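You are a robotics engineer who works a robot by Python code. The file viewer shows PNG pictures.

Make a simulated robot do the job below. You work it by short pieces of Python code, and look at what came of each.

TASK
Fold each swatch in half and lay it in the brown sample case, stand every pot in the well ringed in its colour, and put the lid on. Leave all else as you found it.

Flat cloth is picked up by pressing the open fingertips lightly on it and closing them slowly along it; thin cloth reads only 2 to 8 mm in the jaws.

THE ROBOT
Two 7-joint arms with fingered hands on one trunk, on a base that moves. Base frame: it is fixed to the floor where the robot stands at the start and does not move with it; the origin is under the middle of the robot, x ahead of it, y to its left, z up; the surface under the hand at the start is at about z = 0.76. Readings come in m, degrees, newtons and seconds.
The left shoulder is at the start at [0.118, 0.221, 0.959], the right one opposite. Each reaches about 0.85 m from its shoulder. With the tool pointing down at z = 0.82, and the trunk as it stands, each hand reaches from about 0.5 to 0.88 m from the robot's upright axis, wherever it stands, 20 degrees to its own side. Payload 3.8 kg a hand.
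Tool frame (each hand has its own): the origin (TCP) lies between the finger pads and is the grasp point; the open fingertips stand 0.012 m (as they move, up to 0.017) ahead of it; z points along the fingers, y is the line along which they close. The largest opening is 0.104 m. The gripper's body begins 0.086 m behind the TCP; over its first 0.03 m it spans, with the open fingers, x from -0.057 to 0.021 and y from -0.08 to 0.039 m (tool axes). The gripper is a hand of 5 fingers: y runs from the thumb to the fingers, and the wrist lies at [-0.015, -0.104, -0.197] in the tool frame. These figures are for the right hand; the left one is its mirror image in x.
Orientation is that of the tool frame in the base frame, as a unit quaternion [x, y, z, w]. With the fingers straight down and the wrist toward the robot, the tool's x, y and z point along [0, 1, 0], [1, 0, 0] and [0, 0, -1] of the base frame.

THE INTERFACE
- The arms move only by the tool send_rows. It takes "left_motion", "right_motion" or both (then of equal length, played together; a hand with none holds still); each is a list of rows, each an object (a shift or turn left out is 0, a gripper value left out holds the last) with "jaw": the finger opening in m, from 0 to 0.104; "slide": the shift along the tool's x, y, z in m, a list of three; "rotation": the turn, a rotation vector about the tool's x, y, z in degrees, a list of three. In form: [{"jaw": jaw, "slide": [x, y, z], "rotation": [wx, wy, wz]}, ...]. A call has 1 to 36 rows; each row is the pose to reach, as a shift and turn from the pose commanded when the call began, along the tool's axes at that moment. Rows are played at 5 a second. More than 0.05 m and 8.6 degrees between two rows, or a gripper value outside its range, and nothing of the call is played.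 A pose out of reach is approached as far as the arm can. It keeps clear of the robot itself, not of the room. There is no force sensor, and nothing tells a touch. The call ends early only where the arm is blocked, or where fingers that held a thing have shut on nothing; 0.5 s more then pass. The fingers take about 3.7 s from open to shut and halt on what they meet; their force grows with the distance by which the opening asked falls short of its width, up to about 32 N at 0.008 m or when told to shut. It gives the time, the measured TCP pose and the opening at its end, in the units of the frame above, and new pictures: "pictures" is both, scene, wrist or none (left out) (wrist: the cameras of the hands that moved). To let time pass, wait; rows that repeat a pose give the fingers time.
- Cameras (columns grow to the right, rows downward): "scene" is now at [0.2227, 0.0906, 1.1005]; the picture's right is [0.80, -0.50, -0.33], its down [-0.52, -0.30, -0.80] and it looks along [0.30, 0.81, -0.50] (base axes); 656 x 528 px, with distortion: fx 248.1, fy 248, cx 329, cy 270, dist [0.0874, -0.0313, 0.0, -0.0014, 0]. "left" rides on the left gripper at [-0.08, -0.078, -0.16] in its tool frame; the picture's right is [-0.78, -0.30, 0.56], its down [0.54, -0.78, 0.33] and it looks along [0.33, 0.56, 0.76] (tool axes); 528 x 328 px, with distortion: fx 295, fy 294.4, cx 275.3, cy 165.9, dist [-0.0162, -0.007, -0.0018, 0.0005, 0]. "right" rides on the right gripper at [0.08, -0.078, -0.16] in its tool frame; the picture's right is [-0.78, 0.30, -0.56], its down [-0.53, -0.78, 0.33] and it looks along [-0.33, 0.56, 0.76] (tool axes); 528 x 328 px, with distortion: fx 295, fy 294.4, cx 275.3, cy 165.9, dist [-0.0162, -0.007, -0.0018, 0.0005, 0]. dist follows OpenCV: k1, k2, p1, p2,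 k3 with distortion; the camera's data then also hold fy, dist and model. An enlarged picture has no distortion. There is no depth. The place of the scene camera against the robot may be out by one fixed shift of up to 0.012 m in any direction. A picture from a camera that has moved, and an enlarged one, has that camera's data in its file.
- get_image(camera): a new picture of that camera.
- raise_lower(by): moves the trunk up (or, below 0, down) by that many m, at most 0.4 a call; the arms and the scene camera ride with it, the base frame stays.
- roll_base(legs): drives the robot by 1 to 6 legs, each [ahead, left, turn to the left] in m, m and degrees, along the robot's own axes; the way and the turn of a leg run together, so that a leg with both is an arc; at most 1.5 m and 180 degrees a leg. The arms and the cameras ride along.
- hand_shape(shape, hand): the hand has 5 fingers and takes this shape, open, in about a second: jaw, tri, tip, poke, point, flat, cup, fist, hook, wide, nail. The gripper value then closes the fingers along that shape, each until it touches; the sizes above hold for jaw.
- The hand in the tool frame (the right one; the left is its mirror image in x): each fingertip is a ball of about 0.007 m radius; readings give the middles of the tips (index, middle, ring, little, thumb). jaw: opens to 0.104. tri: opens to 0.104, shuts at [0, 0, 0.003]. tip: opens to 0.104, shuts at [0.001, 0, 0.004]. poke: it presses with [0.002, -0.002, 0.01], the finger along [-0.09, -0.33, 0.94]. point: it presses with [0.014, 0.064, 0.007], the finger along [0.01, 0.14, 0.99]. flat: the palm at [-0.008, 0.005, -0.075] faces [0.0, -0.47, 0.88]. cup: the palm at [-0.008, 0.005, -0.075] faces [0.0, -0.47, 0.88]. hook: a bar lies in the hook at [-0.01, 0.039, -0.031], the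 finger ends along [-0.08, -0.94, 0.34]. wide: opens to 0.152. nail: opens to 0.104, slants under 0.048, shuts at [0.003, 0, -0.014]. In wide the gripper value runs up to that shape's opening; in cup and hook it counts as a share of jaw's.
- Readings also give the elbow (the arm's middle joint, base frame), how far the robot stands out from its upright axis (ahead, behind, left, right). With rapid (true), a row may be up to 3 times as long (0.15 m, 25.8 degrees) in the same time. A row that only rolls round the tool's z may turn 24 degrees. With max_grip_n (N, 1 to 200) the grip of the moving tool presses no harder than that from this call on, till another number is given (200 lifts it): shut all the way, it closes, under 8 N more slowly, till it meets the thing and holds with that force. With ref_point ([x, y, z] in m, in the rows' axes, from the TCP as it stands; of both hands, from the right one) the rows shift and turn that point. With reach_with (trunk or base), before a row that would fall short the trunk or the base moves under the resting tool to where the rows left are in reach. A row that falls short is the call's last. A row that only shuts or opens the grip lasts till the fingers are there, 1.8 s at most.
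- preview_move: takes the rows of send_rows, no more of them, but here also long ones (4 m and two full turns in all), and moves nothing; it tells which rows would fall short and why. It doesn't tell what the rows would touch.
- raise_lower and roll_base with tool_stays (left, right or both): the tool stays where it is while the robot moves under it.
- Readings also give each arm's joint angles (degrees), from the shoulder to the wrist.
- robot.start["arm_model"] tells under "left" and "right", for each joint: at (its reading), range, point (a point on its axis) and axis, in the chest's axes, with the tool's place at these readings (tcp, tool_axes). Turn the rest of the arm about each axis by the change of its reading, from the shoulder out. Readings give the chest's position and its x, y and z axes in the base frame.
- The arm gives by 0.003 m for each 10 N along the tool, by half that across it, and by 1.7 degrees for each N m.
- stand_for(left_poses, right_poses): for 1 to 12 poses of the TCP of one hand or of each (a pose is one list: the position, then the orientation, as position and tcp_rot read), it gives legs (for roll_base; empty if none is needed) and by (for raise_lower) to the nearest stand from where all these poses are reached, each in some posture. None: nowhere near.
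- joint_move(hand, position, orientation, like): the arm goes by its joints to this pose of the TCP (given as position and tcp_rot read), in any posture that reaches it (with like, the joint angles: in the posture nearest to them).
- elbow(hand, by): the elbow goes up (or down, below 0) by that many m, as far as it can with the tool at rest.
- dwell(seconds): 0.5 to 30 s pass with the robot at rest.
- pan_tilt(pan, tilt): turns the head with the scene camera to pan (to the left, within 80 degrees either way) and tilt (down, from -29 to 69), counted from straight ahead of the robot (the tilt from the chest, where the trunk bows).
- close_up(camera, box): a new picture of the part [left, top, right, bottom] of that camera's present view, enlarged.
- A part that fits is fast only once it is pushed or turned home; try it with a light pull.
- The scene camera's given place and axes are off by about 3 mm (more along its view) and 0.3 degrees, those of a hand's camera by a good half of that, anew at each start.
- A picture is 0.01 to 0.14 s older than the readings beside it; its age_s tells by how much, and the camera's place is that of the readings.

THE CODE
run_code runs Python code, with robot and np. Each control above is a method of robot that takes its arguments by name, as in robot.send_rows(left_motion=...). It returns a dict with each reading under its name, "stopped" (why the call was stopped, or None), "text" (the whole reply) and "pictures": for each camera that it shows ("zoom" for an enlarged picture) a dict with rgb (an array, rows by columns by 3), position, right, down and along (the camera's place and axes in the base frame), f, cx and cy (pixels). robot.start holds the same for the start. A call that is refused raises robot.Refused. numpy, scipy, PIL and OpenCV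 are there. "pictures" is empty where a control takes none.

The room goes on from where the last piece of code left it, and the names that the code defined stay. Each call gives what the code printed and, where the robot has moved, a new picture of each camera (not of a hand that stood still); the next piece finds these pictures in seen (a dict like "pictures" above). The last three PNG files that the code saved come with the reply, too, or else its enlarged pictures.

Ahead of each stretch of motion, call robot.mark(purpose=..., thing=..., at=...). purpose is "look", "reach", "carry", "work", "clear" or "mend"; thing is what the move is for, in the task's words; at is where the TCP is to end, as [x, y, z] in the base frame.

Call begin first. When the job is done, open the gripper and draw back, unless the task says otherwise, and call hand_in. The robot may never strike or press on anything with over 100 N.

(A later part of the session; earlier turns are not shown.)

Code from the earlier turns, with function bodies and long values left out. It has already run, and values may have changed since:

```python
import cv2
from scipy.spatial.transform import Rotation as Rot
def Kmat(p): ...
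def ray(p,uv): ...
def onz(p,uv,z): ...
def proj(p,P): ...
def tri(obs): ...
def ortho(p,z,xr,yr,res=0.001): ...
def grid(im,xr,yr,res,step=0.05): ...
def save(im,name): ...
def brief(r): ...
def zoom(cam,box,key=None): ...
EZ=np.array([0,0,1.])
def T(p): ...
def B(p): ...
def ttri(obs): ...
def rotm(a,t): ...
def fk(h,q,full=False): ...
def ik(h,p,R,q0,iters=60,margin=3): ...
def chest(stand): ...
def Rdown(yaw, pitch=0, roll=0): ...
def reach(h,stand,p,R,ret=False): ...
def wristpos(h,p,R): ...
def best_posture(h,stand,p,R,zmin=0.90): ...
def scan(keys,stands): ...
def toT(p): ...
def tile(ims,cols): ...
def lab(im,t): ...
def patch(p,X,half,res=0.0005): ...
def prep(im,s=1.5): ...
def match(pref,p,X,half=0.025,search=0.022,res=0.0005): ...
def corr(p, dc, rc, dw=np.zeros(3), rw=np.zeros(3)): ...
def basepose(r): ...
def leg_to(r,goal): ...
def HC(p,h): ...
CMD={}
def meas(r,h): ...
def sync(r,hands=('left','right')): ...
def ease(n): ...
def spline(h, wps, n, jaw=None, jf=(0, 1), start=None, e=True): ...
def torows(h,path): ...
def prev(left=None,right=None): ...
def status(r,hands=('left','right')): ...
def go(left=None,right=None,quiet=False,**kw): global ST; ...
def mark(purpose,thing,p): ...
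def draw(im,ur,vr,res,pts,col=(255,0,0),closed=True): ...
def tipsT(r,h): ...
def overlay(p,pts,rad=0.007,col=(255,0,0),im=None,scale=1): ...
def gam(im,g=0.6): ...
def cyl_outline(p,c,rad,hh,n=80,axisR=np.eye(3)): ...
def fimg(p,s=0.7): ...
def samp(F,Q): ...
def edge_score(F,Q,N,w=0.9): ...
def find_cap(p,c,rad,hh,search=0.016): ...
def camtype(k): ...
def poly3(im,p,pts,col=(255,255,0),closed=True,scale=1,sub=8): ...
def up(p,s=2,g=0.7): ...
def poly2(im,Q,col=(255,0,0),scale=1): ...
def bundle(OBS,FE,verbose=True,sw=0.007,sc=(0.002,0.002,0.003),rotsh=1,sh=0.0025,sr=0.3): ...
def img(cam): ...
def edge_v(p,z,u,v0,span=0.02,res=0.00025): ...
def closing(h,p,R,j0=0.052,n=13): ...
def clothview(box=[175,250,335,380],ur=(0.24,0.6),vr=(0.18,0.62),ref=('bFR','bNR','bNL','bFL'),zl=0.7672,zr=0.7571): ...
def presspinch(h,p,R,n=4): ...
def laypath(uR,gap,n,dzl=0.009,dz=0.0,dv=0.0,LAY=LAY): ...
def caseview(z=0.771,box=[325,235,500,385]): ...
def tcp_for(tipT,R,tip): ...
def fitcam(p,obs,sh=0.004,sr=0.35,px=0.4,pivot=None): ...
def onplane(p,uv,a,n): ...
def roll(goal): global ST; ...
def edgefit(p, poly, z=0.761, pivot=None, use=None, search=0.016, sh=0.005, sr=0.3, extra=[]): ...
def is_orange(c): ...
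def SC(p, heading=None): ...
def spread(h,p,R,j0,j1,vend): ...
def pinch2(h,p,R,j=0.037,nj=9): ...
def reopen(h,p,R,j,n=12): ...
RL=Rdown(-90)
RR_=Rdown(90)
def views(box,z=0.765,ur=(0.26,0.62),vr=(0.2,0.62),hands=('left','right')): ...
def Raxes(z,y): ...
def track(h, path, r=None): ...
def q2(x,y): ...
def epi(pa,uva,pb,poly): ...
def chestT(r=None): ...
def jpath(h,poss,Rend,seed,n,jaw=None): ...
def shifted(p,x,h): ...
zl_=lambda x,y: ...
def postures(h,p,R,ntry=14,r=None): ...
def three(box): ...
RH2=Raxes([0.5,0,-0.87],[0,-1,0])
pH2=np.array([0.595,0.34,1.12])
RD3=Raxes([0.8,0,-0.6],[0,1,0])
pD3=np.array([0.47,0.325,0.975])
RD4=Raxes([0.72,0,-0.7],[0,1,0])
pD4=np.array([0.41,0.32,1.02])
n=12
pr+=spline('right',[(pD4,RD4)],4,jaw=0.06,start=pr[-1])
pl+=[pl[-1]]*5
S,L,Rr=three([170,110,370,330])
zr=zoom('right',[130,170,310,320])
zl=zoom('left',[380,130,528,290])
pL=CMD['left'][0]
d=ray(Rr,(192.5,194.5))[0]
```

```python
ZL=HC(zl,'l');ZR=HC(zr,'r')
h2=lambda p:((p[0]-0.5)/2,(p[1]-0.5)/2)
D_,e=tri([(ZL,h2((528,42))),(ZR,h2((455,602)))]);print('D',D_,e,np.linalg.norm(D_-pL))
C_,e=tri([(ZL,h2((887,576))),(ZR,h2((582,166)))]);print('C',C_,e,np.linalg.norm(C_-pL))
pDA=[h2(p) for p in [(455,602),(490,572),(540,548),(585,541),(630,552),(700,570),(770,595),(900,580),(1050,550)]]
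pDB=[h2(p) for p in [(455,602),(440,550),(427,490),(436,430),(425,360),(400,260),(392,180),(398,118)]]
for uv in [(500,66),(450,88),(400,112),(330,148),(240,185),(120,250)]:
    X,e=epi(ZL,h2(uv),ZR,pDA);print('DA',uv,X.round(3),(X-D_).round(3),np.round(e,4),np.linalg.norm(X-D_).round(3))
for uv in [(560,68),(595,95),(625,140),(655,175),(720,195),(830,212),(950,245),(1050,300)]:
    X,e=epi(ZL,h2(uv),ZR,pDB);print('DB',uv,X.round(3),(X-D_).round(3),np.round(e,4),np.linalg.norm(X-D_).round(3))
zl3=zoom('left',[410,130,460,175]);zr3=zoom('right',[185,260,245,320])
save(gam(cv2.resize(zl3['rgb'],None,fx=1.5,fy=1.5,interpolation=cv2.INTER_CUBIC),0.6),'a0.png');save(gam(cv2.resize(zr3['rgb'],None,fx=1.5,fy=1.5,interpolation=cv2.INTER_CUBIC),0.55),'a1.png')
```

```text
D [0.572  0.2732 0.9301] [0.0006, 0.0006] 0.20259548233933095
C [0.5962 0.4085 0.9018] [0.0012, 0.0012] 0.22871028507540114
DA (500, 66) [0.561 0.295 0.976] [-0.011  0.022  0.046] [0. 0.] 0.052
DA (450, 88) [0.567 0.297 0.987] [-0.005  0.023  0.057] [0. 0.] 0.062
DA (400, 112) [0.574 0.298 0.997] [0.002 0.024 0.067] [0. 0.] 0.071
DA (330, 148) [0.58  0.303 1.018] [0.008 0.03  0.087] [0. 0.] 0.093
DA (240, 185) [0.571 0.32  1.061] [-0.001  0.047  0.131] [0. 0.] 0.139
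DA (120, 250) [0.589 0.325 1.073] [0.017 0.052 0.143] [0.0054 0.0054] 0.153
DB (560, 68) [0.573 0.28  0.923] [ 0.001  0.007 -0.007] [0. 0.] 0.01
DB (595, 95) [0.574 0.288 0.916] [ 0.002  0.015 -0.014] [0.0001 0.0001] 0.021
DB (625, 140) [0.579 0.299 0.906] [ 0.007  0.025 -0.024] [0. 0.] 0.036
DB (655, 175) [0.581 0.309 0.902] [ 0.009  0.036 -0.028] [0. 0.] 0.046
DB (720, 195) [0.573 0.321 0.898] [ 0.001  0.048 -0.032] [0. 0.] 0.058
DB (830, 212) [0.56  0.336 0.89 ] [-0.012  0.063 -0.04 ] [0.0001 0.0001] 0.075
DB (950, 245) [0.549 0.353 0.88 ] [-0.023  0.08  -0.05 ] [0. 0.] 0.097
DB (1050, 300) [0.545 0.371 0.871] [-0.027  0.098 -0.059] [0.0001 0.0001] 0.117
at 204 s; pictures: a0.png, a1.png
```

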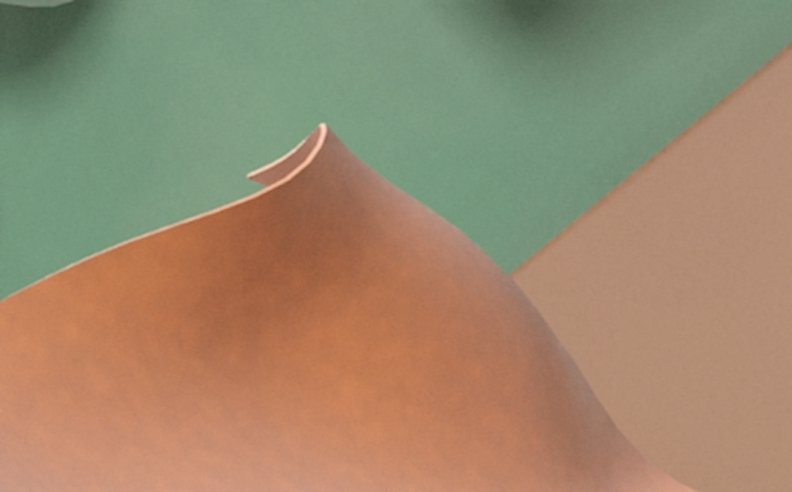

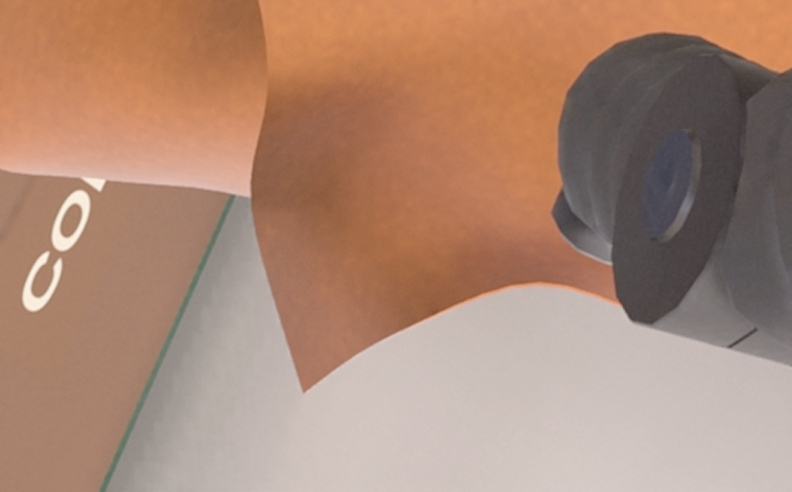

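```python
ZL3=HC(zl3,'l');ZR3=HC(zr3,'r');h15=lambda p:((p[0]-0.25)/1.5,(p[1]-0.25)/1.5)
for q in [(248,177),(323,125)]:
    X,e=tri([(ZL3,h15(q)),(ZR3,h15((304,392)))]);print(q,X,e,np.linalg.norm(X-pL))
D_=tri([(ZL3,h15((248,177))),(ZR3,h15((304,392)))])[0]
pl3=[h15(p) for p in [(248,177),(290,155),(323,125),(318,150),(300,175),(260,195),(130,240),(0,300)]]
for q in [(340,362),(400,330),(470,297),(540,284),(610,300)]:
    d=ray(ZR3,h15(q))[0];P=ZR3['position']+d*np.linspace(0.33,0.46,14)[:,None]
    X,e=epi(ZR3,h15(q),ZL3,pl3);print(q,X.round(3),(X-D_).round(3),np.round(e,4))
pl3=[h15(p) for p in [(248,177),(265,186)]]
for q in [(290,340),(272,280),(253,200)]:
    d=ray(ZR3,h15(q))[0];P=ZR3['position']+d*np.linspace(0.36,0.44,5)[:,None];print(q,P.round(3),(proj(ZL3,P)*1.5).round(0))
```

```text
(248, 177) [0.582  0.2734 0.928 ] [0.0026, 0.0026] 0.2036744666534252
(323, 125) [0.5731 0.274  0.9305] [0.0007, 0.0007] 0.20180578154269063
(340, 362) [0.572 0.278 0.935] [-0.01   0.005  0.007] [0.0014 0.0014]
(400, 330) [0.569 0.283 0.943] [-0.013  0.01   0.015] [0.002 0.002]
(470, 297) [0.564 0.288 0.953] [-0.018  0.015  0.025] [0.0025 0.0025]
(540, 284) [0.56  0.292 0.963] [-0.022  0.019  0.035] [0.0018 0.0018]
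(610, 300) [0.557 0.294 0.972] [-0.025  0.021  0.044] [0. 0.]
(290, 340) [[0.565 0.279 0.929]
 [0.583 0.281 0.921]
 [0.602 0.283 0.912]
 [0.62  0.286 0.904]
 [0.638 0.288 0.896]] [[438. 110.]
 [359. 260.]
 [287. 397.]
 [222. 521.]
 [162. 635.]]
(272, 280) [[0.562 0.285 0.924]
 [0.58  0.287 0.916]
 [0.598 0.29  0.907]
 [0.616 0.292 0.899]
 [0.634 0.295 0.89 ]] [[531. 138.]
 [452. 290.]
 [380. 428.]
 [314. 554.]
 [254. 669.]]
(253, 200) [[0.558 0.293 0.919]
 [0.576 0.296 0.91 ]
 [0.594 0.299 0.901]
 [0.612 0.302 0.892]
 [0.629 0.305 0.884]] [[657. 179.]
 [578. 333.]
 [505. 473.]
 [439. 601.]
 [379. 718.]]
at 204 s; pictures: none, as the robot has not moved
```

```python
D_=np.array([0.576,0.274,0.930]);eDA=np.array([-0.35,0.42,0.84]);eDB=np.array([0.05,0.72,-0.69])
pP=D_+0.02*(eDA+eDB)
for dl,pl_,dr in [(-70,[0.53,0.33,1.12],15),(-80,[0.53,0.33,1.12],5)]:
    Q=rotm(EZ,np.radians(dl));pl_=np.array(pl_)
    RLn=Q@Raxes([0.25,0,-0.97],[0,-1,0]);P=pl_+Q@(pP-pL)
    RRn=rotm(EZ,np.radians(dr))@Raxes([0.83,0,-0.55],[0,1,-0.0])
    print(dl,'P',P,'normal',Q@np.array([-0.94,-0.21,-0.28]),'y',RRn[:,1])
    a=spline('left',[(pl_,RLn)],12);b=spline('right',[(P-0.08*RRn[:,2],RRn)],12);track('left',a);track('right',b)
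```

```text
-70 P [0.4809 0.3387 0.933 ] normal [-0.5188  0.8115 -0.28  ] y [-0.2588  0.9659  0.    ]
   left 3 [ 75.  40. -39.  83.  96. -92. -78.] elb [0.29 0.58 1.13] wr [0.54 0.45 1.31] 0.0
   left 7 [  85.   32.  -46.   67.  106. -112. -100.] elb [0.32 0.54 1.16] wr [0.59 0.43 1.32] 0.0
   left 11 [ 110.   31.  -93.   56.  137. -112. -125.] elb [0.32 0.53 1.25] wr [0.62 0.4  1.31] 0.0002
   right 3 [ 100.   21. -101.  125.   30.  -52.   15.] elb [ 0.31 -0.12  1.21] wr [0.28 0.21 1.15] 0.0003
   right 7 [  97.   24. -104.  125.   21.  -45.   12.] elb [ 0.31 -0.13  1.19] wr [0.29 0.19 1.12] 0.0
   right 11 [  95.   25. -106.  124.   15.  -40.   11.] elb [ 0.3  -0.14  1.18] wr [0.29 0.18 1.1 ] 0.0001
-80 P [0.4831 0.3471 0.933 ] normal [-0.37    0.8893 -0.28  ] y [-0.0872  0.9962  0.    ]
   left 3 [ 76.  39. -39.  82.  97. -94. -81.] elb [0.3  0.57 1.13] wr [0.55 0.45 1.31] 0.0
   left 7 [  91.   33.  -58.   62.  114. -112. -109.] elb [0.32 0.54 1.19] wr [0.6  0.43 1.32] 0.0003
   left 11 [ 123.   22. -125.   51.  157. -112. -145.] elb [0.32 0.49 1.31] wr [0.63 0.38 1.31] 0.0003
   right 3 [  99.   18. -101.  124.   30.  -56.   18.] elb [ 0.32 -0.1   1.21] wr [0.28 0.22 1.15] 0.0002
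   right 7 [  96.   17. -104.  123.   20.  -55.   19.] elb [ 0.32 -0.1   1.19] wr [0.27 0.22 1.12] 0.0002
   right 11 [  94.   16. -106.  121.   13.  -55.   19.] elb [ 0.32 -0.09  1.18] wr [0.27 0.22 1.1 ] 0.0001
at 204 s; pictures: none, as the robot has not moved
```

```python
dl,dr=-52,35
Q=rotm(EZ,np.radians(dl));pl_=np.array([0.55,0.33,1.12])
RLn=Raxes([0.42,-0.25,-0.87],Q@np.array([0,-1,0]));P=pl_+Q@(pP-pL)
RRn=rotm(EZ,np.radians(dr))@Raxes([0.83,0,-0.55],[0,1,-0.0])
print(dl,'P',P,'normal',Q@np.array([-0.94,-0.21,-0.28]),'y',RRn[:,1])
a=spline('left',[(pl_,RLn)],9);b=spline('right',[(P-0.09*RRn[:,2],RRn)],9,jaw=0.07);track('left',a);track('right',b);prev(a,b)
print(b[-1][0], RLn.round(2))
```

```text
-52 P [0.5006 0.3231 0.933 ] normal [-0.7442  0.6114 -0.28  ] y [-0.5736  0.8192  0.    ]
   left 3 [ 73.  42. -38.  88.  95. -89. -78.] elb [0.29 0.59 1.13] wr [0.53 0.45 1.31] 0.0
   left 7 [  77.   38.  -40.   82.  101. -102.  -98.] elb [0.3  0.57 1.14] wr [0.55 0.44 1.31] 0.0
   left 8 [  78.   37.  -40.   81.  102. -104. -101.] elb [0.3  0.57 1.14] wr [0.55 0.44 1.32] 0.0002
   right 3 [ 101.   29. -104.  125.   33.  -35.    4.] elb [ 0.29 -0.16  1.21] wr [0.31 0.16 1.14] 0.0001
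   right 7 [ 109.   34. -119.  119.   37.   -5.  -12.] elb [ 0.28 -0.18  1.24] wr [0.36 0.11 1.11] 0.0001
   right 8 [ 111.   33. -121.  118.   37.   -0.  -13.] elb [ 0.28 -0.18  1.25] wr [0.37 0.1  1.1 ] 0.0
every row is in reach
left fingertips at the last pose, as now bent (base frame): [[0.468, 0.432, 1.112], [0.483, 0.423, 1.121], [0.492, 0.415, 1.134], [0.496, 0.407, 1.151], [0.478, 0.432, 1.118]]
right fingertips at the last pose, as now bent (base frame): [[0.349, 0.386, 0.975], [0.355, 0.393, 0.989], [0.359, 0.398, 1.006], [0.356, 0.398, 1.025], [0.405, 0.336, 0.981]]
[0.4391 0.2801 0.9827] [[ 0.55 -0.72  0.42]
 [-0.7  -0.67 -0.25]
 [ 0.46 -0.16 -0.87]]
at 204 s; pictures: scene
```

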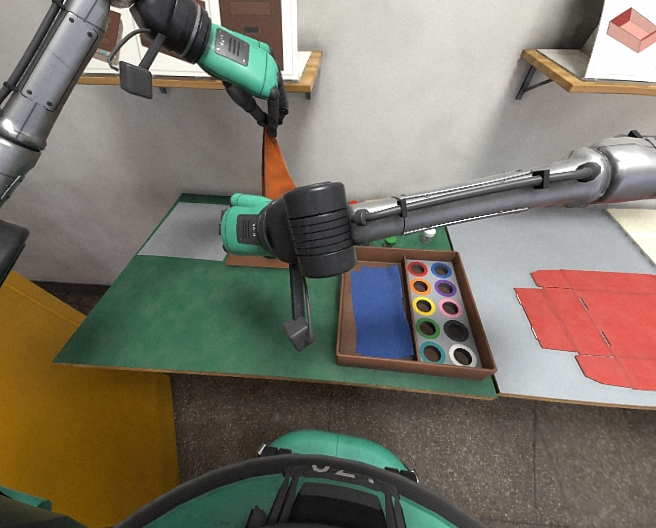

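```python
dl,dr=-55,25
Q=rotm(EZ,np.radians(dl));pl_=np.array([0.55,0.34,1.12])
RLn=Raxes([0.42,-0.25,-0.87],Q@np.array([0,-1,0]));P=pl_+Q@(pP-pL)
RRn=rotm(EZ,np.radians(dr))@Raxes([0.72,0,-0.69],[0,1,-0.0])
a=spline('left',[(pl_,RLn)],10);b=spline('right',[(P-0.09*RRn[:,2],RRn)],10,jaw=0.07);track('left',a);track('right',b)
mark('reach','orange swatch',P)
r=go(a,b)
S,L,Rr=three([170,110,370,330])
```

```text
left 3 [ 73.  43. -38.  89.  94. -88. -77.] elb [0.28 0.59 1.13] wr [0.53 0.45 1.31] 0.0
   left 7 [  77.   39.  -40.   82.  101. -102.  -98.] elb [0.3  0.57 1.14] wr [0.55 0.45 1.31] 0.0
   left 9 [  79.   38.  -40.   80.  102. -106. -104.] elb [0.3  0.57 1.14] wr [0.55 0.45 1.32] 0.0002
   right 3 [ 102.   24. -101.  122.   40.  -42.    6.] elb [ 0.3  -0.13  1.22] wr [0.31 0.19 1.16] 0.0
   right 7 [ 108.   27. -110.  117.   53.  -23.  -11.] elb [ 0.3  -0.15  1.24] wr [0.35 0.16 1.15] 0.0002
   right 9 [ 113.   26. -115.  115.   61.  -15.  -18.] elb [ 0.29 -0.14  1.26] wr [0.37 0.16 1.14] 0.0002
t 206.1 stopped None [("left joints allow a turn about the tool's z of", [80.0, -250.0]), ("right joints allow a turn about the tool's z of", [140.0, 0.0])]
left p [0.5496 0.3389 1.1208] err mm [-0.4 -1.1  0.8] rot err [0.1 0.1 0.1] w 0.0 q [78.3, 37.3, -39.5, 80.1, 101.1, -106.9, -103.3] elb [0.3  0.57 1.14]
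   tips [[-0.0086, 0.0032, 0.0036], [0.0108, 0.0022, 0.0046], [0.0277, 0.0003, -0.0001], [0.0429, 0.0028, -0.0121], [0.0022, -0.0035, 0.005]]
right p [0.4414 0.3077 0.9943] err mm [ 0.  -0.5 -1. ] rot err [ 0.   0.4 -0. ] w 0.0696 q [112.7, 25.7, -114.9, 115.2, 61.9, -14.9, -19.3] elb [ 0.29 -0.14  1.26]
   tips [[0.0066, 0.0422, 0.0046], [-0.0113, 0.0421, 0.0043], [-0.0286, 0.0421, 0.0014], [-0.0421, 0.0429, -0.0118], [-0.0001, -0.0419, 0.0028]]
chest [0.0048 0.197  1.1946] base [ 0.0074  0.1992 -2.9   ]
at 207 s; pictures: scene, right, left, o1.png
```

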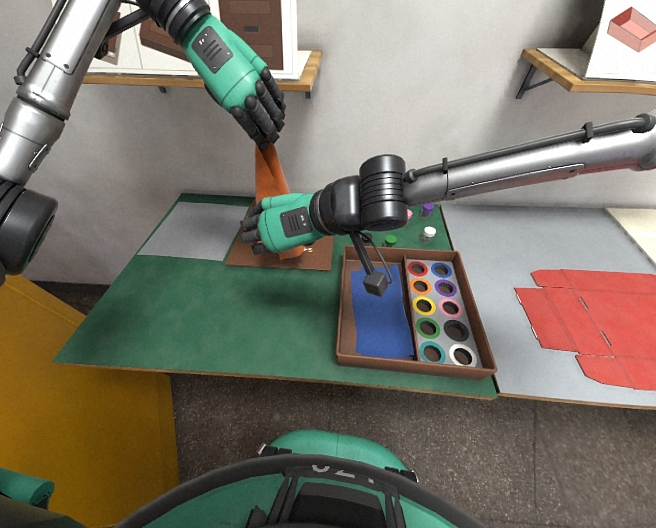

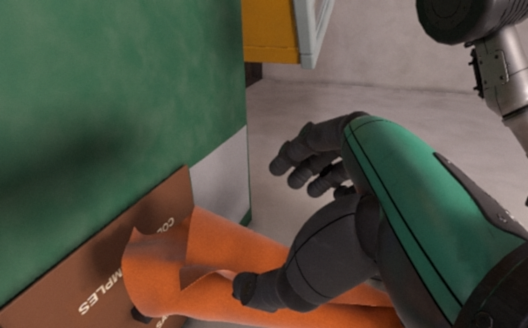

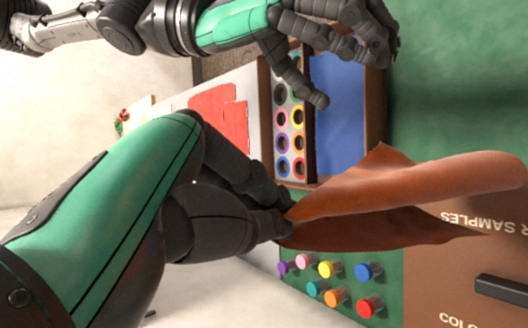

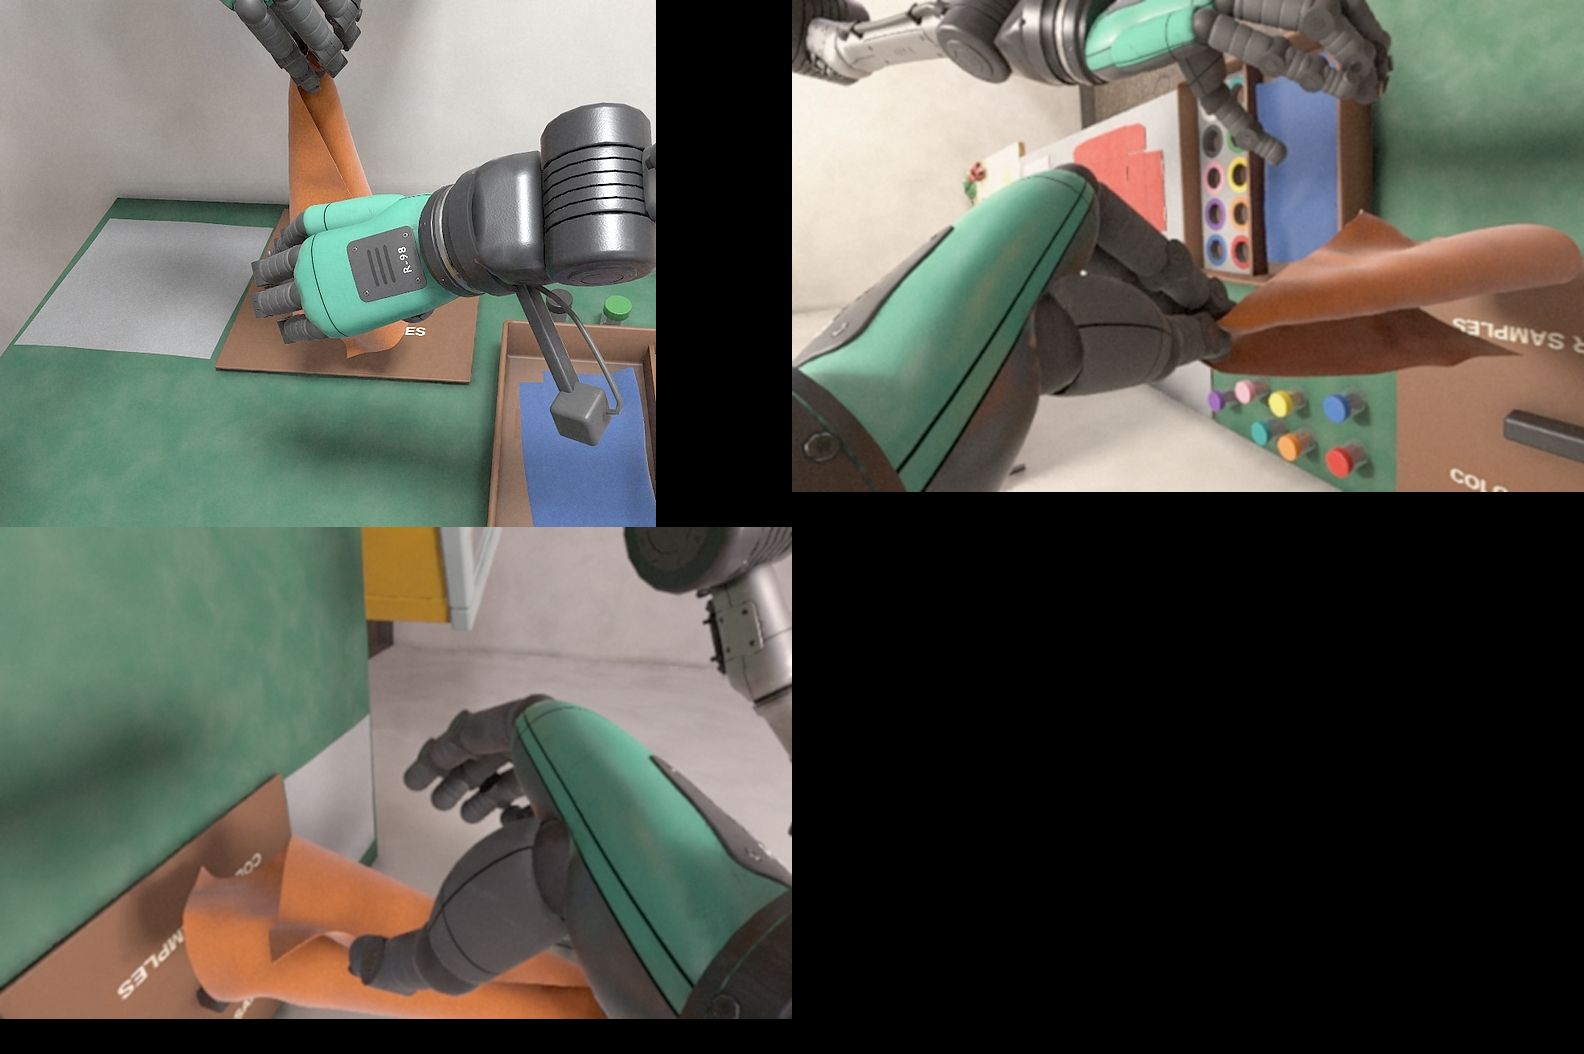

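```python
zl=zoom('left',[330,110,450,200]);zr=zoom('right',[140,215,270,320])
save(gam(cv2.resize(zl['rgb'],None,fx=2,fy=2,interpolation=cv2.INTER_CUBIC),0.6),'a0.png');save(gam(cv2.resize(zr['rgb'],None,fx=2,fy=2,interpolation=cv2.INTER_CUBIC),0.6),'a1.png')
ZL=HC(zl,'l');ZR=HC(zr,'r')
```

```text
at 208 s; pictures: a0.png, a1.png
```

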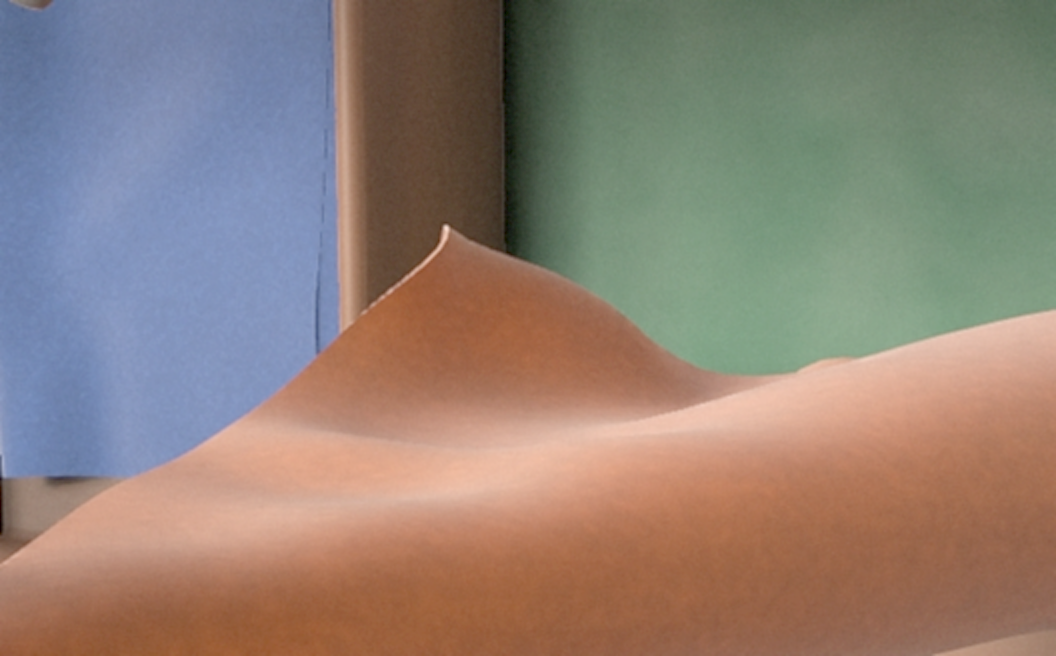

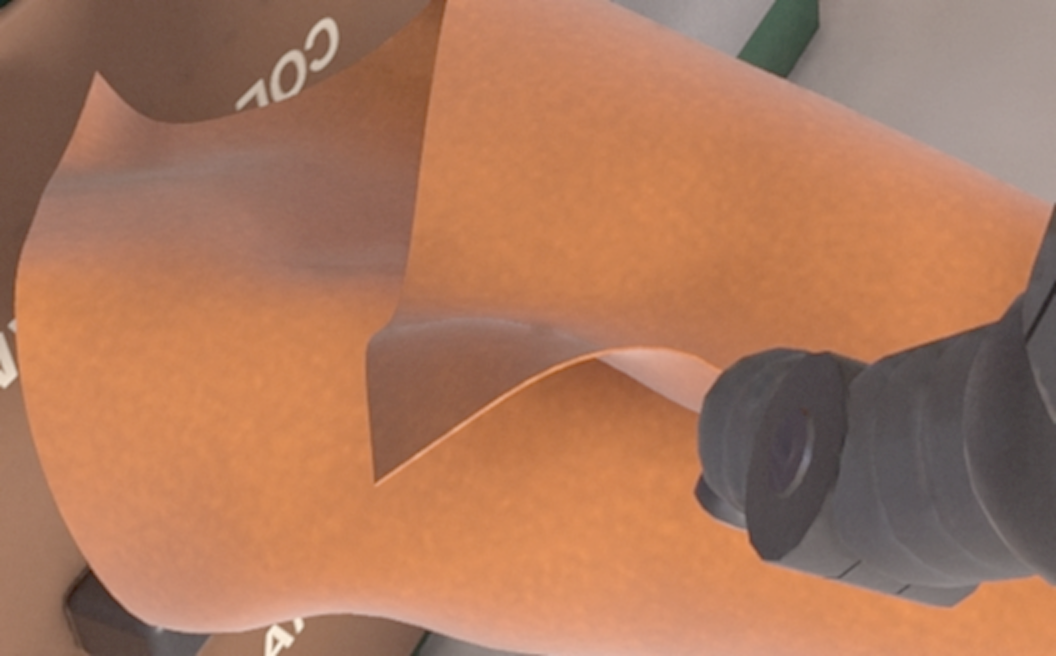

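```python
pL=CMD['left'][0];pR,RR0=CMD['right'][:2]
D_,e=tri([(ZL,h2((446,226))),(ZR,h2((376,485)))]);print('D',D_,e,np.linalg.norm(D_-pL),(D_-pR)@RR0)
pDA=[h2(p) for p in [(446,226),(440,247),(400,283),(340,333),(280,390),(190,452),(110,490),(0,565)]]
pDB=[h2(p) for p in [(446,226),(490,248),(560,275),(620,312),(670,355),(730,375),(790,372),(850,358),(950,332),(1050,312)]]
for uv in [(440,442),(520,388),(600,354),(660,348),(715,367)]:
    X,e=epi(ZR,h2(uv),ZL,pDA);print('DA',uv,X.round(3),((X-D_)@RR0).round(3),np.round(e,4),np.linalg.norm(X-D_).round(3))
for uv in [(371,430),(366,360),(380,330),(402,300),(412,230),(428,110),(443,5)]:
    X,e=epi(ZR,h2(uv),ZL,pDB);print('DB',uv,X.round(3),((X-D_)@RR0).round(3),np.round(e,4),np.linalg.norm(X-D_).round(3))
```

```text
D [0.5072 0.285  0.9292] [0.0039, 0.0039] 0.2031439951075734 [ 0.0132 -0.0489  0.0817]
DA (440, 442) [0.509 0.29  0.935] [-0.007  0.004 -0.002] [0. 0.] 0.008
DA (520, 388) [0.504 0.297 0.943] [-0.012  0.012 -0.008] [0. 0.] 0.019
DA (600, 354) [0.504 0.304 0.951] [-0.019  0.018 -0.012] [0.0011 0.0011] 0.029
DA (660, 348) [0.504 0.307 0.958] [-0.025  0.022 -0.015] [0.0008 0.0008] 0.037
DA (715, 367) [0.507 0.31  0.964] [-0.032  0.023 -0.017] [0. 0.] 0.043
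DB (371, 430) [0.505 0.287 0.928] [0.002 0.003 0.   ] [0.0007 0.0007] 0.003
DB (366, 360) [0.517 0.304 0.913] [0.    0.013 0.024] [0. 0.] 0.027
DB (380, 330) [0.53  0.319 0.903] [-0.005  0.021  0.044] [0. 0.] 0.049
DB (402, 300) [0.53  0.325 0.902] [-0.007  0.026  0.046] [0. 0.] 0.054
DB (412, 230) [0.528 0.336 0.897] [-0.005  0.038  0.052] [0. 0.] 0.064
DB (428, 110) [0.523 0.357 0.887] [-0.     0.058  0.061] [0. 0.] 0.085
DB (443, 5) [0.516 0.364 0.886] [0.002 0.068 0.06 ] [0.0076 0.0076] 0.091
at 208 s; pictures: none, as the robot has not moved
```

```python
d=ray(ZR,h2((376,485)))[0];Dr=ZR['position']+d*((D_-ZR['position'])@d);print(Dr)
eDA=np.array([-0.003,0.019,0.022]);eDA/=np.linalg.norm(eDA);eDB=np.array([0.01,0.019,-0.016]);eDB/=np.linalg.norm(eDB)
nn=np.cross(eDA,eDB);nn/=np.linalg.norm(nn);print(nn)
RP=Raxes([0.5,0.55,-0.67],[-0.8,0.55,-0.25]);print(RP.round(2),np.degrees(np.arccos(RP[:,1]@nn)), eDA@RP,eDB@RP)
pP=Dr+0.02*(eDA+eDB)-0.004*RP[:,2];print(pP)
app=np.array([0.35,0.85,-0.35]);app/=np.linalg.norm(app)
b=spline('right',[(pP-0.06*app,RP)],8,jaw=0.06);track('right',b);prev(None,b)
b2=spline('right',[(pP,RP)],4,start=b[-1]);track('right',b+b2)
for o in postures('right',pP,RP,20)[:20:3]: print(o)
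```

```text
[0.5097 0.2825 0.9308]
[-0.923   0.2199 -0.3158]
[[-0.23 -0.83  0.5 ]
 [-0.66  0.51  0.55]
 [-0.71 -0.2  -0.67]] 18.692677703664515 [-0.9436  0.2653 -0.198 ] [-0.128   0.1726  0.9767]
[0.5132 0.3075 0.9366]
   right 3 [ 134.    9. -144.  105.   54.   23.   -9.] elb [ 0.27 -0.06  1.35] wr [0.42 0.13 1.13] 0.0001
   right 7 [ 127.   10. -144.   92.   23.   37.    2.] elb [ 0.29 -0.07  1.32] wr [0.48 0.1  1.12] 0.0001
every row is in reach
right fingertips at the last pose, as now bent (base frame): [[0.394, 0.36, 0.942], [0.396, 0.372, 0.954], [0.396, 0.381, 0.968], [0.392, 0.384, 0.988], [0.472, 0.335, 0.964]]
   right 3 [ 134.    9. -144.  105.   54.   23.   -9.] elb [ 0.27 -0.06  1.35] wr [0.42 0.13 1.13] 0.0001
   right 7 [ 127.   10. -144.   92.   23.   37.    2.] elb [ 0.29 -0.07  1.32] wr [0.48 0.1  1.12] 0.0001
   right 11 [ 120.    1. -142.   80.   24.   38.    5.] elb [ 0.31 -0.03  1.29] wr [0.51 0.16 1.1 ] 0.0
(41, array([ 75.,  18., -76.,  80., -75.,  58.,  57.]), array([ 0.3 , -0.1 ,  1.09]), array([0.51, 0.16, 1.1 ]))
(40, array([  97.,   17., -107.,   80.,  -40.,   42.,   43.]), array([ 0.32, -0.1 ,  1.19]), array([0.51, 0.16, 1.1 ]))
(37, array([  65.,   14.,  -62.,   80.,   93.,  -67., -121.]), array([ 0.29, -0.09,  1.05]), array([0.51, 0.16, 1.1 ]))
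(32, array([  56.,    9.,  -50.,   80.,   81.,  -76., -122.]), array([ 0.27, -0.06,  1.02]), array([0.5 , 0.16, 1.1 ]))
(30, array([  55.,    7.,  -47.,   80., -101.,   78.,   58.]), array([ 0.27, -0.05,  1.01]), array([0.51, 0.16, 1.1 ]))
(4, array([ 120.,    1., -143.,   80.,   25.,   38.,    4.]), array([ 0.31, -0.03,  1.29]), array([0.51, 0.16, 1.1 ]))
at 208 s; pictures: scene
```

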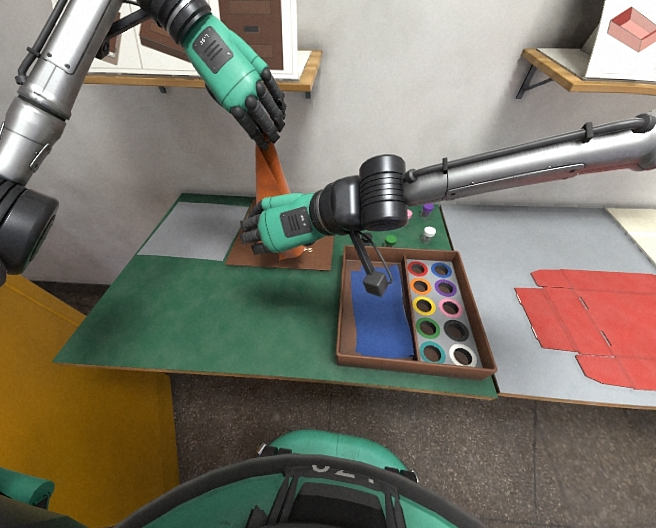

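```python
b=spline('right',[(pP-0.06*app+0.005*RP[:,1],RP)],8,jaw=0.045)
mark('reach','orange swatch',pP)
r=go(None,b)
zl=zoom('left',[290,60,470,260]);zr=zoom('right',[130,150,330,320]);zs=zoom('scene',[230,150,340,270])
ZL=HC(zl,'l');ZR=HC(zr,'r');S=SC(zs)
ims=[]
for Z,z_,f in ((ZL,zl,1.6),(ZR,zr,1.6),(S,zs,1)):
    im=gam(cv2.resize(z_['rgb'],None,fx=f,fy=f,interpolation=cv2.INTER_CUBIC),0.6)
    for X,c in ((Dr,(0,255,0)),(pP,(255,255,255))):
        q=proj(Z,X)[0]*f;cv2.circle(im,(int(q[0]),int(q[1])),4,c,1)
    ims.append(im)
save(ims[0],'a0.png');save(ims[1],'a1.png');save(ims[2],'a2.png')
```

```text
t 209.7 stopped None [("right joints allow a turn about the tool's z of", [70.0, -100.0])]
right p [0.4881 0.2581 0.9566] err mm [ 0.5 -0.1 -0.3] rot err [ 0.1  0.  -0.1] w 0.0448 q [128.3, 8.0, -146.4, 92.8, 28.8, 37.5, -2.2] elb [ 0.29 -0.06  1.33]
   tips [[0.0061, 0.029, 0.0042], [-0.0108, 0.031, 0.0043], [-0.028, 0.0306, 0.0007], [-0.0413, 0.0313, -0.0116], [-0.0004, -0.0284, 0.0025]]
chest [0.0045 0.1974 1.1962] base [ 0.0074  0.1992 -2.9   ]
at 210 s; pictures: scene, right, a0.png, a1.png, a2.png
```

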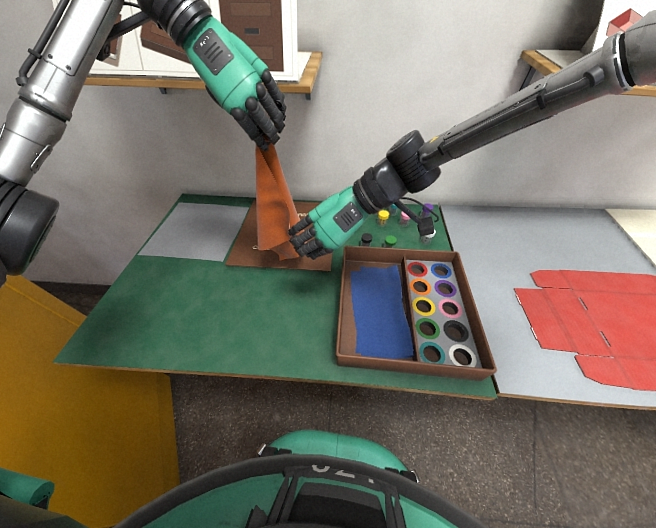

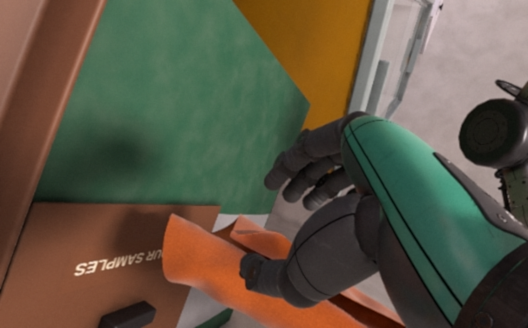

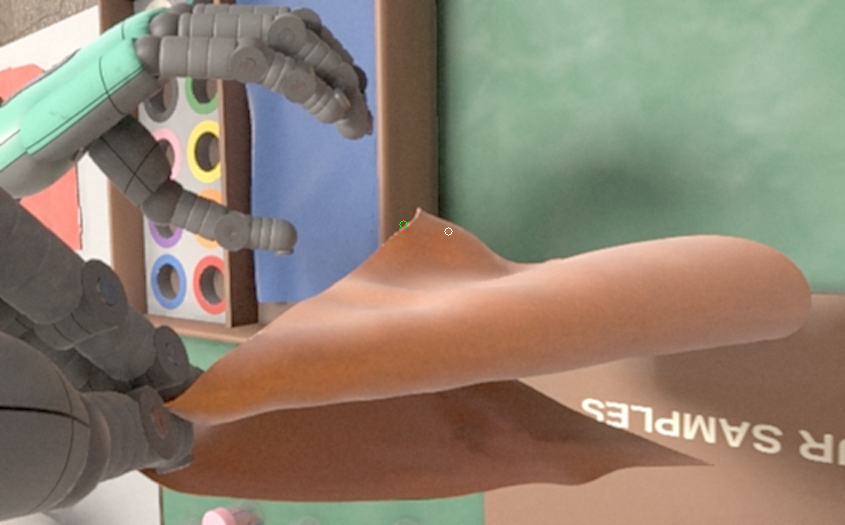

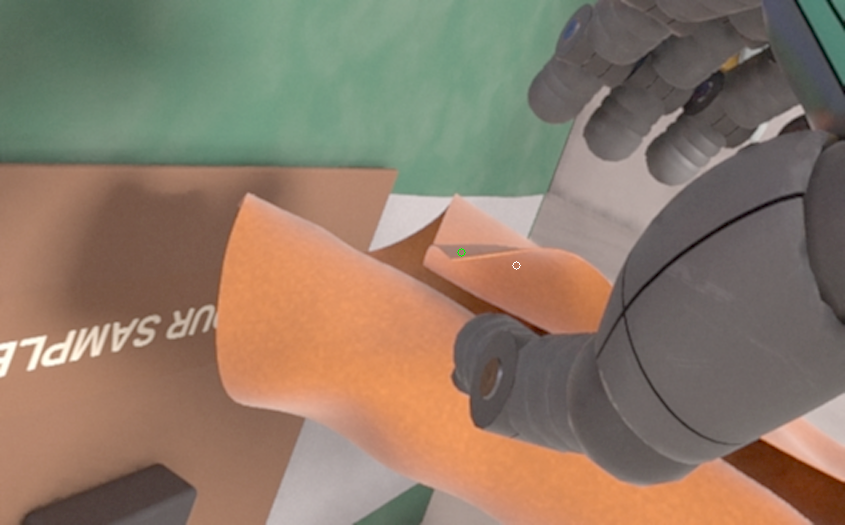

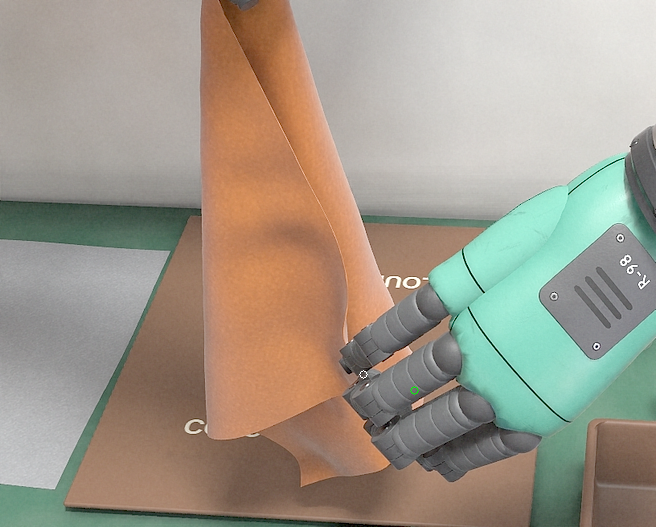

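```python
f16=lambda p:((p[0]-0.3)/1.6,(p[1]-0.3)/1.6)
pR,RR0=CMD['right'][:2]
D2,e=tri([(ZR,f16((451,261))),(ZL,f16((418,208)))]);print(D2,e)
dprev=(HC(zr,'r'))
sil=[(290,0),(330,125),(360,215),(395,320),(420,400)]
for uv in [(300,215),(370,252),(420,285),(470,315),(740,455),(820,510),(300,415),(400,470),(470,500)]:
    X,e=epi(ZR,f16(uv),S,sil);print('spine',uv,X.round(3),((X-pP)@RP).round(3),np.round(e,4))
hem=[(222,10),(262,95),(300,170),(335,235),(348,290),(347,340)]
for uv in [(500,255),(545,248),(580,256),(608,282),(800,420),(840,445)]:
    X,e=epi(ZR,f16(uv),S,hem);print('hem',uv,X.round(3),((X-pP)@RP).round(3),np.round(e,4))
print(((Dr-pP)@RP).round(3),((D2-pP)@RP).round(3))
```

```text
[0.508  0.2857 0.927 ] [0.0056, 0.0056]
spine (300, 215) [0.527 0.283 0.892] [ 0.045 -0.015  0.023] [0.0117 0.0117]
spine (370, 252) [0.522 0.283 0.908] [ 0.035 -0.014  0.01 ] [0.003 0.003]
spine (420, 285) [0.523 0.285 0.922] [ 0.024 -0.017  0.002] [0.0001 0.0001]
spine (470, 315) [0.524 0.287 0.937] [ 0.011 -0.02  -0.005] [0.0001 0.0001]
spine (740, 455) [0.529 0.301 1.009] [-0.051 -0.032 -0.044] [0.0002 0.0002]
spine (820, 510) [0.534 0.306 1.03 ] [-0.07  -0.037 -0.053] [0.0002 0.0002]
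spine (300, 415) [0.578 0.301 0.892] [ 0.021 -0.048  0.058] [0. 0.]
spine (400, 470) [0.579 0.307 0.925] [-0.006 -0.053  0.04 ] [0.0002 0.0002]
spine (470, 500) [0.577 0.309 0.947] [-0.023 -0.055  0.026] [0. 0.]
hem (500, 255) [0.521 0.316 0.936] [-0.007 -0.002  0.009] [0.0111 0.0111]
hem (545, 248) [0.512 0.313 0.948] [-0.011  0.001 -0.005] [0.0089 0.0089]
hem (580, 256) [0.508 0.312 0.956] [-0.015  0.003 -0.013] [0.0057 0.0057]
hem (608, 282) [0.508 0.311 0.962] [-0.02   0.001 -0.018] [0.001 0.001]
hem (800, 420) [0.518 0.312 1.018] [-0.063 -0.018 -0.05 ] [0.0001 0.0001]
hem (840, 445) [0.521 0.317 1.029] [-0.074 -0.02  -0.053] [0.0001 0.0001]
[ 0.021 -0.009 -0.012] [ 0.022 -0.005 -0.008]
at 210 s; pictures: none, as the robot has not moved
```

```python
pP2=pP+0.005*RP[:,1]+0.002*RP[:,2]
b=spline('right',[(pP-0.03*app+0.012*RP[:,1],RP),(pP2,RP)],6,jaw=0.03,jf=(0,0.6));b+=[[pP2,RP,0.0]]*2
mark('reach','orange swatch',pP2)
r=go(None,b,max_grip_n=13)
zl=zoom('left',[290,60,470,260]);zr=zoom('right',[170,150,340,300]);zs=zoom('scene',[230,150,340,270])
save(gam(cv2.resize(zl['rgb'],None,fx=1.6,fy=1.6,interpolation=cv2.INTER_CUBIC),0.6),'a0.png');save(gam(cv2.resize(zr['rgb'],None,fx=1.6,fy=1.6,interpolation=cv2.INTER_CUBIC),0.6),'a1.png');save(gam(zs['rgb'],0.6),'a2.png')
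```

```text
t 213.9 stopped None [("right joints allow a turn about the tool's z of", [130.0, -200.0])]
right p [0.51   0.3106 0.9337] err mm [-0.  -0.5 -0.5] rot err [-0.1 -0.2 -0.1] w 0.0 q [116.8, 4.3, -137.1, 80.4, 13.8, 35.7, 10.6] elb [ 0.31 -0.04  1.28]
   tips [[0.0082, 0.0006, 0.0039], [-0.0119, 0.0024, 0.005], [-0.0279, 0.0005, -0.0005], [-0.0432, 0.0022, -0.0127], [-0.0003, -0.0069, 0.0041]]
chest [0.0045 0.1974 1.1962] base [ 0.0074  0.1992 -2.9   ]
at 214 s; pictures: scene, right, a0.png, a1.png, a2.png
```

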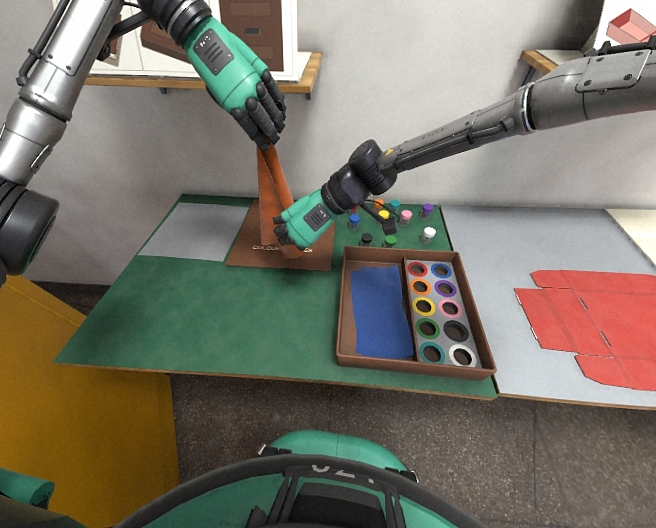

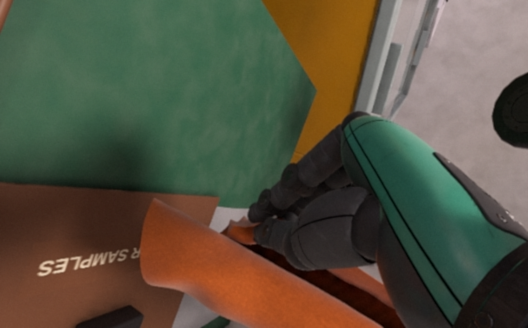

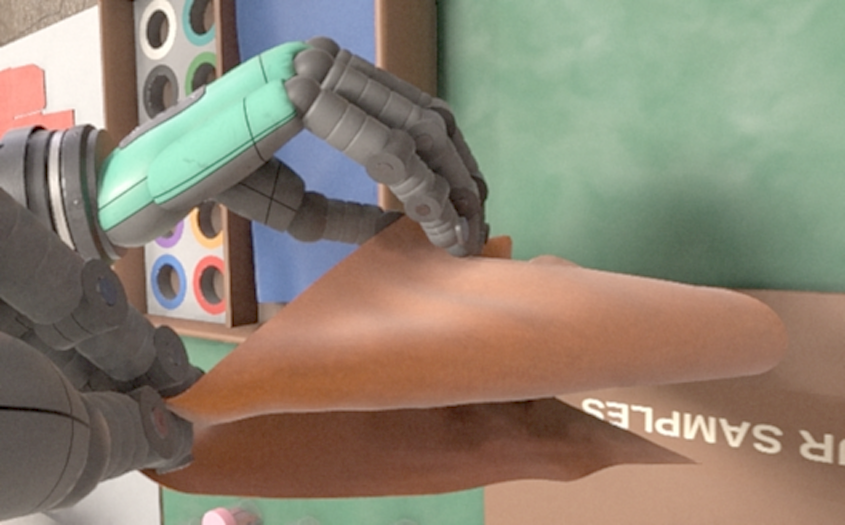

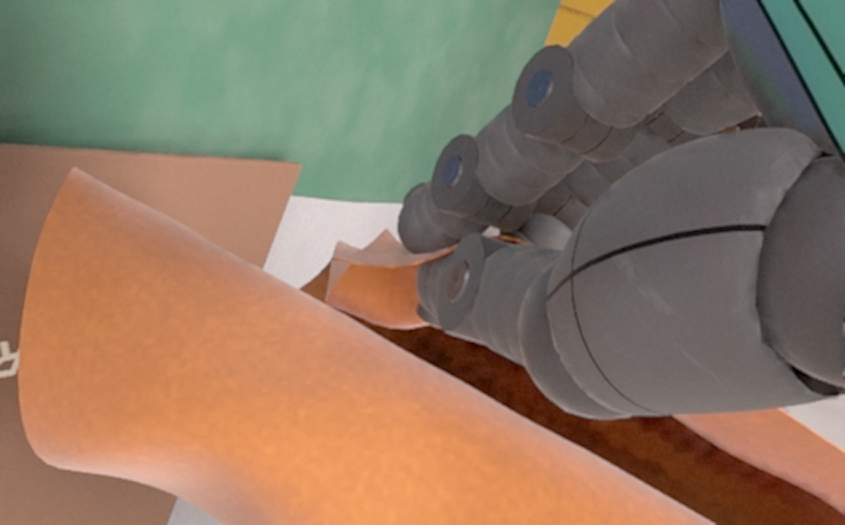

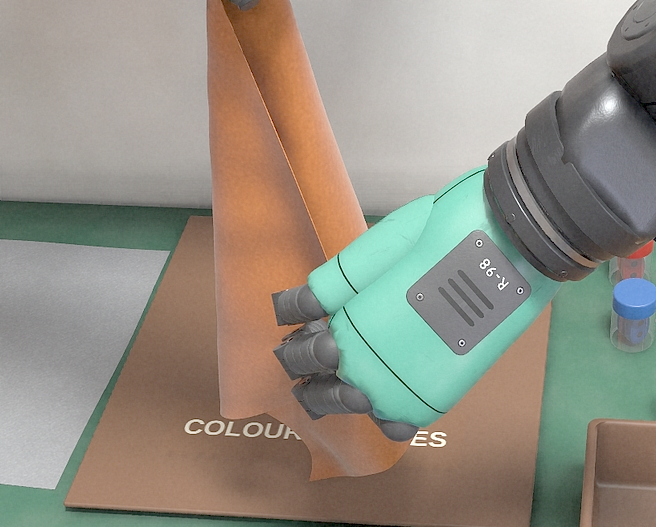

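```python
n=26
pl=spline('left',[([0.555,0.31,1.115],Rot.from_matrix([RLn,RLn,RL]).mean().as_matrix()),([0.55,0.22,1.10],Rot.from_matrix([RLn,RL,RL,RL,RL]).mean().as_matrix()),([0.543,0.085,1.085],RL)],n)
d0=CMD['right'][0]-CMD['left'][0];d1=np.array([-0.198,0.002,-0.009])
tt=np.clip(np.array(ease(n))/0.75,0,1);tt=tt*tt*(3-2*tt)*0.5+tt*0.5
rv=np.cross(d0,d1);rv=rv/np.linalg.norm(rv)*np.arccos(d0@d1/np.linalg.norm(d0)/np.linalg.norm(d1))
pos=[pl[i][0]+Rot.from_rotvec(rv*tt[i]).apply(d0)/np.linalg.norm(d0)*(np.linalg.norm(d0)*(1-tt[i])+np.linalg.norm(d1)*tt[i]-0.012*np.sin(np.pi*tt[i])) for i in range(n)]
jp=jpath('right',[pos[-1]],RR_,[110,58,-100,128,110,-58,-28],n)
pr=[[pos[i],jp[i][1],0.0] for i in range(n)]
for i in range(0,n,3): print(i,pl[i][0].round(3),pr[i][0].round(3),pr[i][1][:,2].round(2),pr[i][1][:,1].round(2))
prev(pl,pr);track('left',pl);track('right',pr)
```

```text
target [113.  64. -94. 126. 123. -64. -35.] 0.00012144491083523034
0 [0.551 0.338 1.12 ] [0.507 0.31  0.935] [ 0.53  0.55 -0.65] [-0.81  0.56 -0.18]
3 [0.553 0.33  1.118] [0.49  0.303 0.942] [ 0.62  0.53 -0.58] [-0.69  0.71 -0.09]
6 [0.555 0.316 1.116] [0.46  0.293 0.959] [ 0.72  0.43 -0.55] [-0.5   0.87  0.03]
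9 [0.555 0.295 1.112] [0.421 0.278 0.989] [ 0.76  0.27 -0.6 ] [-0.24  0.96  0.13]
12 [0.553 0.265 1.107] [0.383 0.256 1.029] [ 0.68  0.12 -0.72] [0.   0.99 0.17]
15 [0.55  0.228 1.101] [0.359 0.226 1.068] [ 0.52  0.03 -0.85] [0.15 0.98 0.13]
18 [0.548 0.184 1.095] [0.35  0.186 1.086] [ 0.32  0.   -0.95] [0.17 0.98 0.06]
21 [0.546 0.136 1.09 ] [0.348 0.138 1.081] [ 0.15  0.   -0.99] [0.11 0.99 0.02]
24 [0.544 0.095 1.086] [0.346 0.097 1.077] [ 0.03  0.   -1.  ] [0.03 1.   0.  ]
every row is in reach
left fingertips at the last pose, as now bent (base frame): [[0.508, 0.185, 1.081], [0.526, 0.19, 1.08], [0.542, 0.195, 1.085], [0.557, 0.196, 1.097], [0.516, 0.193, 1.081]]
right fingertips at the last pose, as now bent (base frame): [[0.313, 0.152, 1.072], [0.333, 0.157, 1.071], [0.349, 0.158, 1.076], [0.363, 0.163, 1.087], [0.324, 0.146, 1.072]]
   left 3 [  79.   36.  -40.   79.  100. -105.  -96.] elb [0.31 0.56 1.14] wr [0.56 0.43 1.32] 0.0001
   left 7 [  79.   33.  -42.   78.   99. -102.  -84.] elb [0.31 0.55 1.14] wr [0.56 0.41 1.31] 0.0001
   left 11 [ 80.  30. -44.  77.  96. -99. -69.] elb [0.32 0.53 1.14] wr [0.56 0.38 1.31] 0.0002
   left 15 [ 81.  25. -47.  76.  93. -94. -53.] elb [0.33 0.5  1.14] wr [0.56 0.33 1.3 ] 0.0002
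   left 19 [ 82.  18. -50.  73.  89. -90. -43.] elb [0.34 0.47 1.15] wr [0.56 0.27 1.29] 0.0
   left 23 [ 84.   9. -53.  67.  86. -86. -37.] elb [0.35 0.43 1.15] wr [0.56 0.21 1.28] 0.0003
   left 25 [ 85.   6. -54.  64.  85. -85. -35.] elb [0.35 0.41 1.16] wr [0.56 0.19 1.28] 0.0002
   right 3 [ 112.   18. -129.   97.   19.   16.    4.] elb [ 0.31 -0.11  1.26] wr [0.45 0.13 1.08] 0.0001
   right 7 [  96.   35. -110.  119.   19.  -15.    1.] elb [ 0.28 -0.18  1.18] wr [0.35 0.12 1.08] 0.0001
   right 11 [ 92.  39. -97. 136.  24. -45.  15.] elb [ 0.27 -0.2   1.17] wr [0.27 0.13 1.14] 0.0
   right 14 [100.  41. -90. 141.  47. -55.  20.] elb [ 0.26 -0.21  1.21] wr [0.25 0.12 1.21] 0.001
   right 15 [103.  43. -88. 141.  57. -56.  19.] elb [ 0.25 -0.21  1.22] wr [0.25 0.11 1.23] 0.0001
   right 19 [105.  54. -83. 136.  91. -57.  -1.] elb [ 0.21 -0.25  1.23] wr [0.3  0.06 1.27] 0.0
   right 23 [101.  62. -80. 129. 113. -64. -24.] elb [ 0.18 -0.28  1.21] wr [0.34 0.   1.28] 0.0
   right 25 [100.  64. -80. 126. 119. -68. -32.] elb [ 0.17 -0.28  1.21] wr [ 0.36 -0.02  1.27] 0.0
at 215 s; pictures: scene
```

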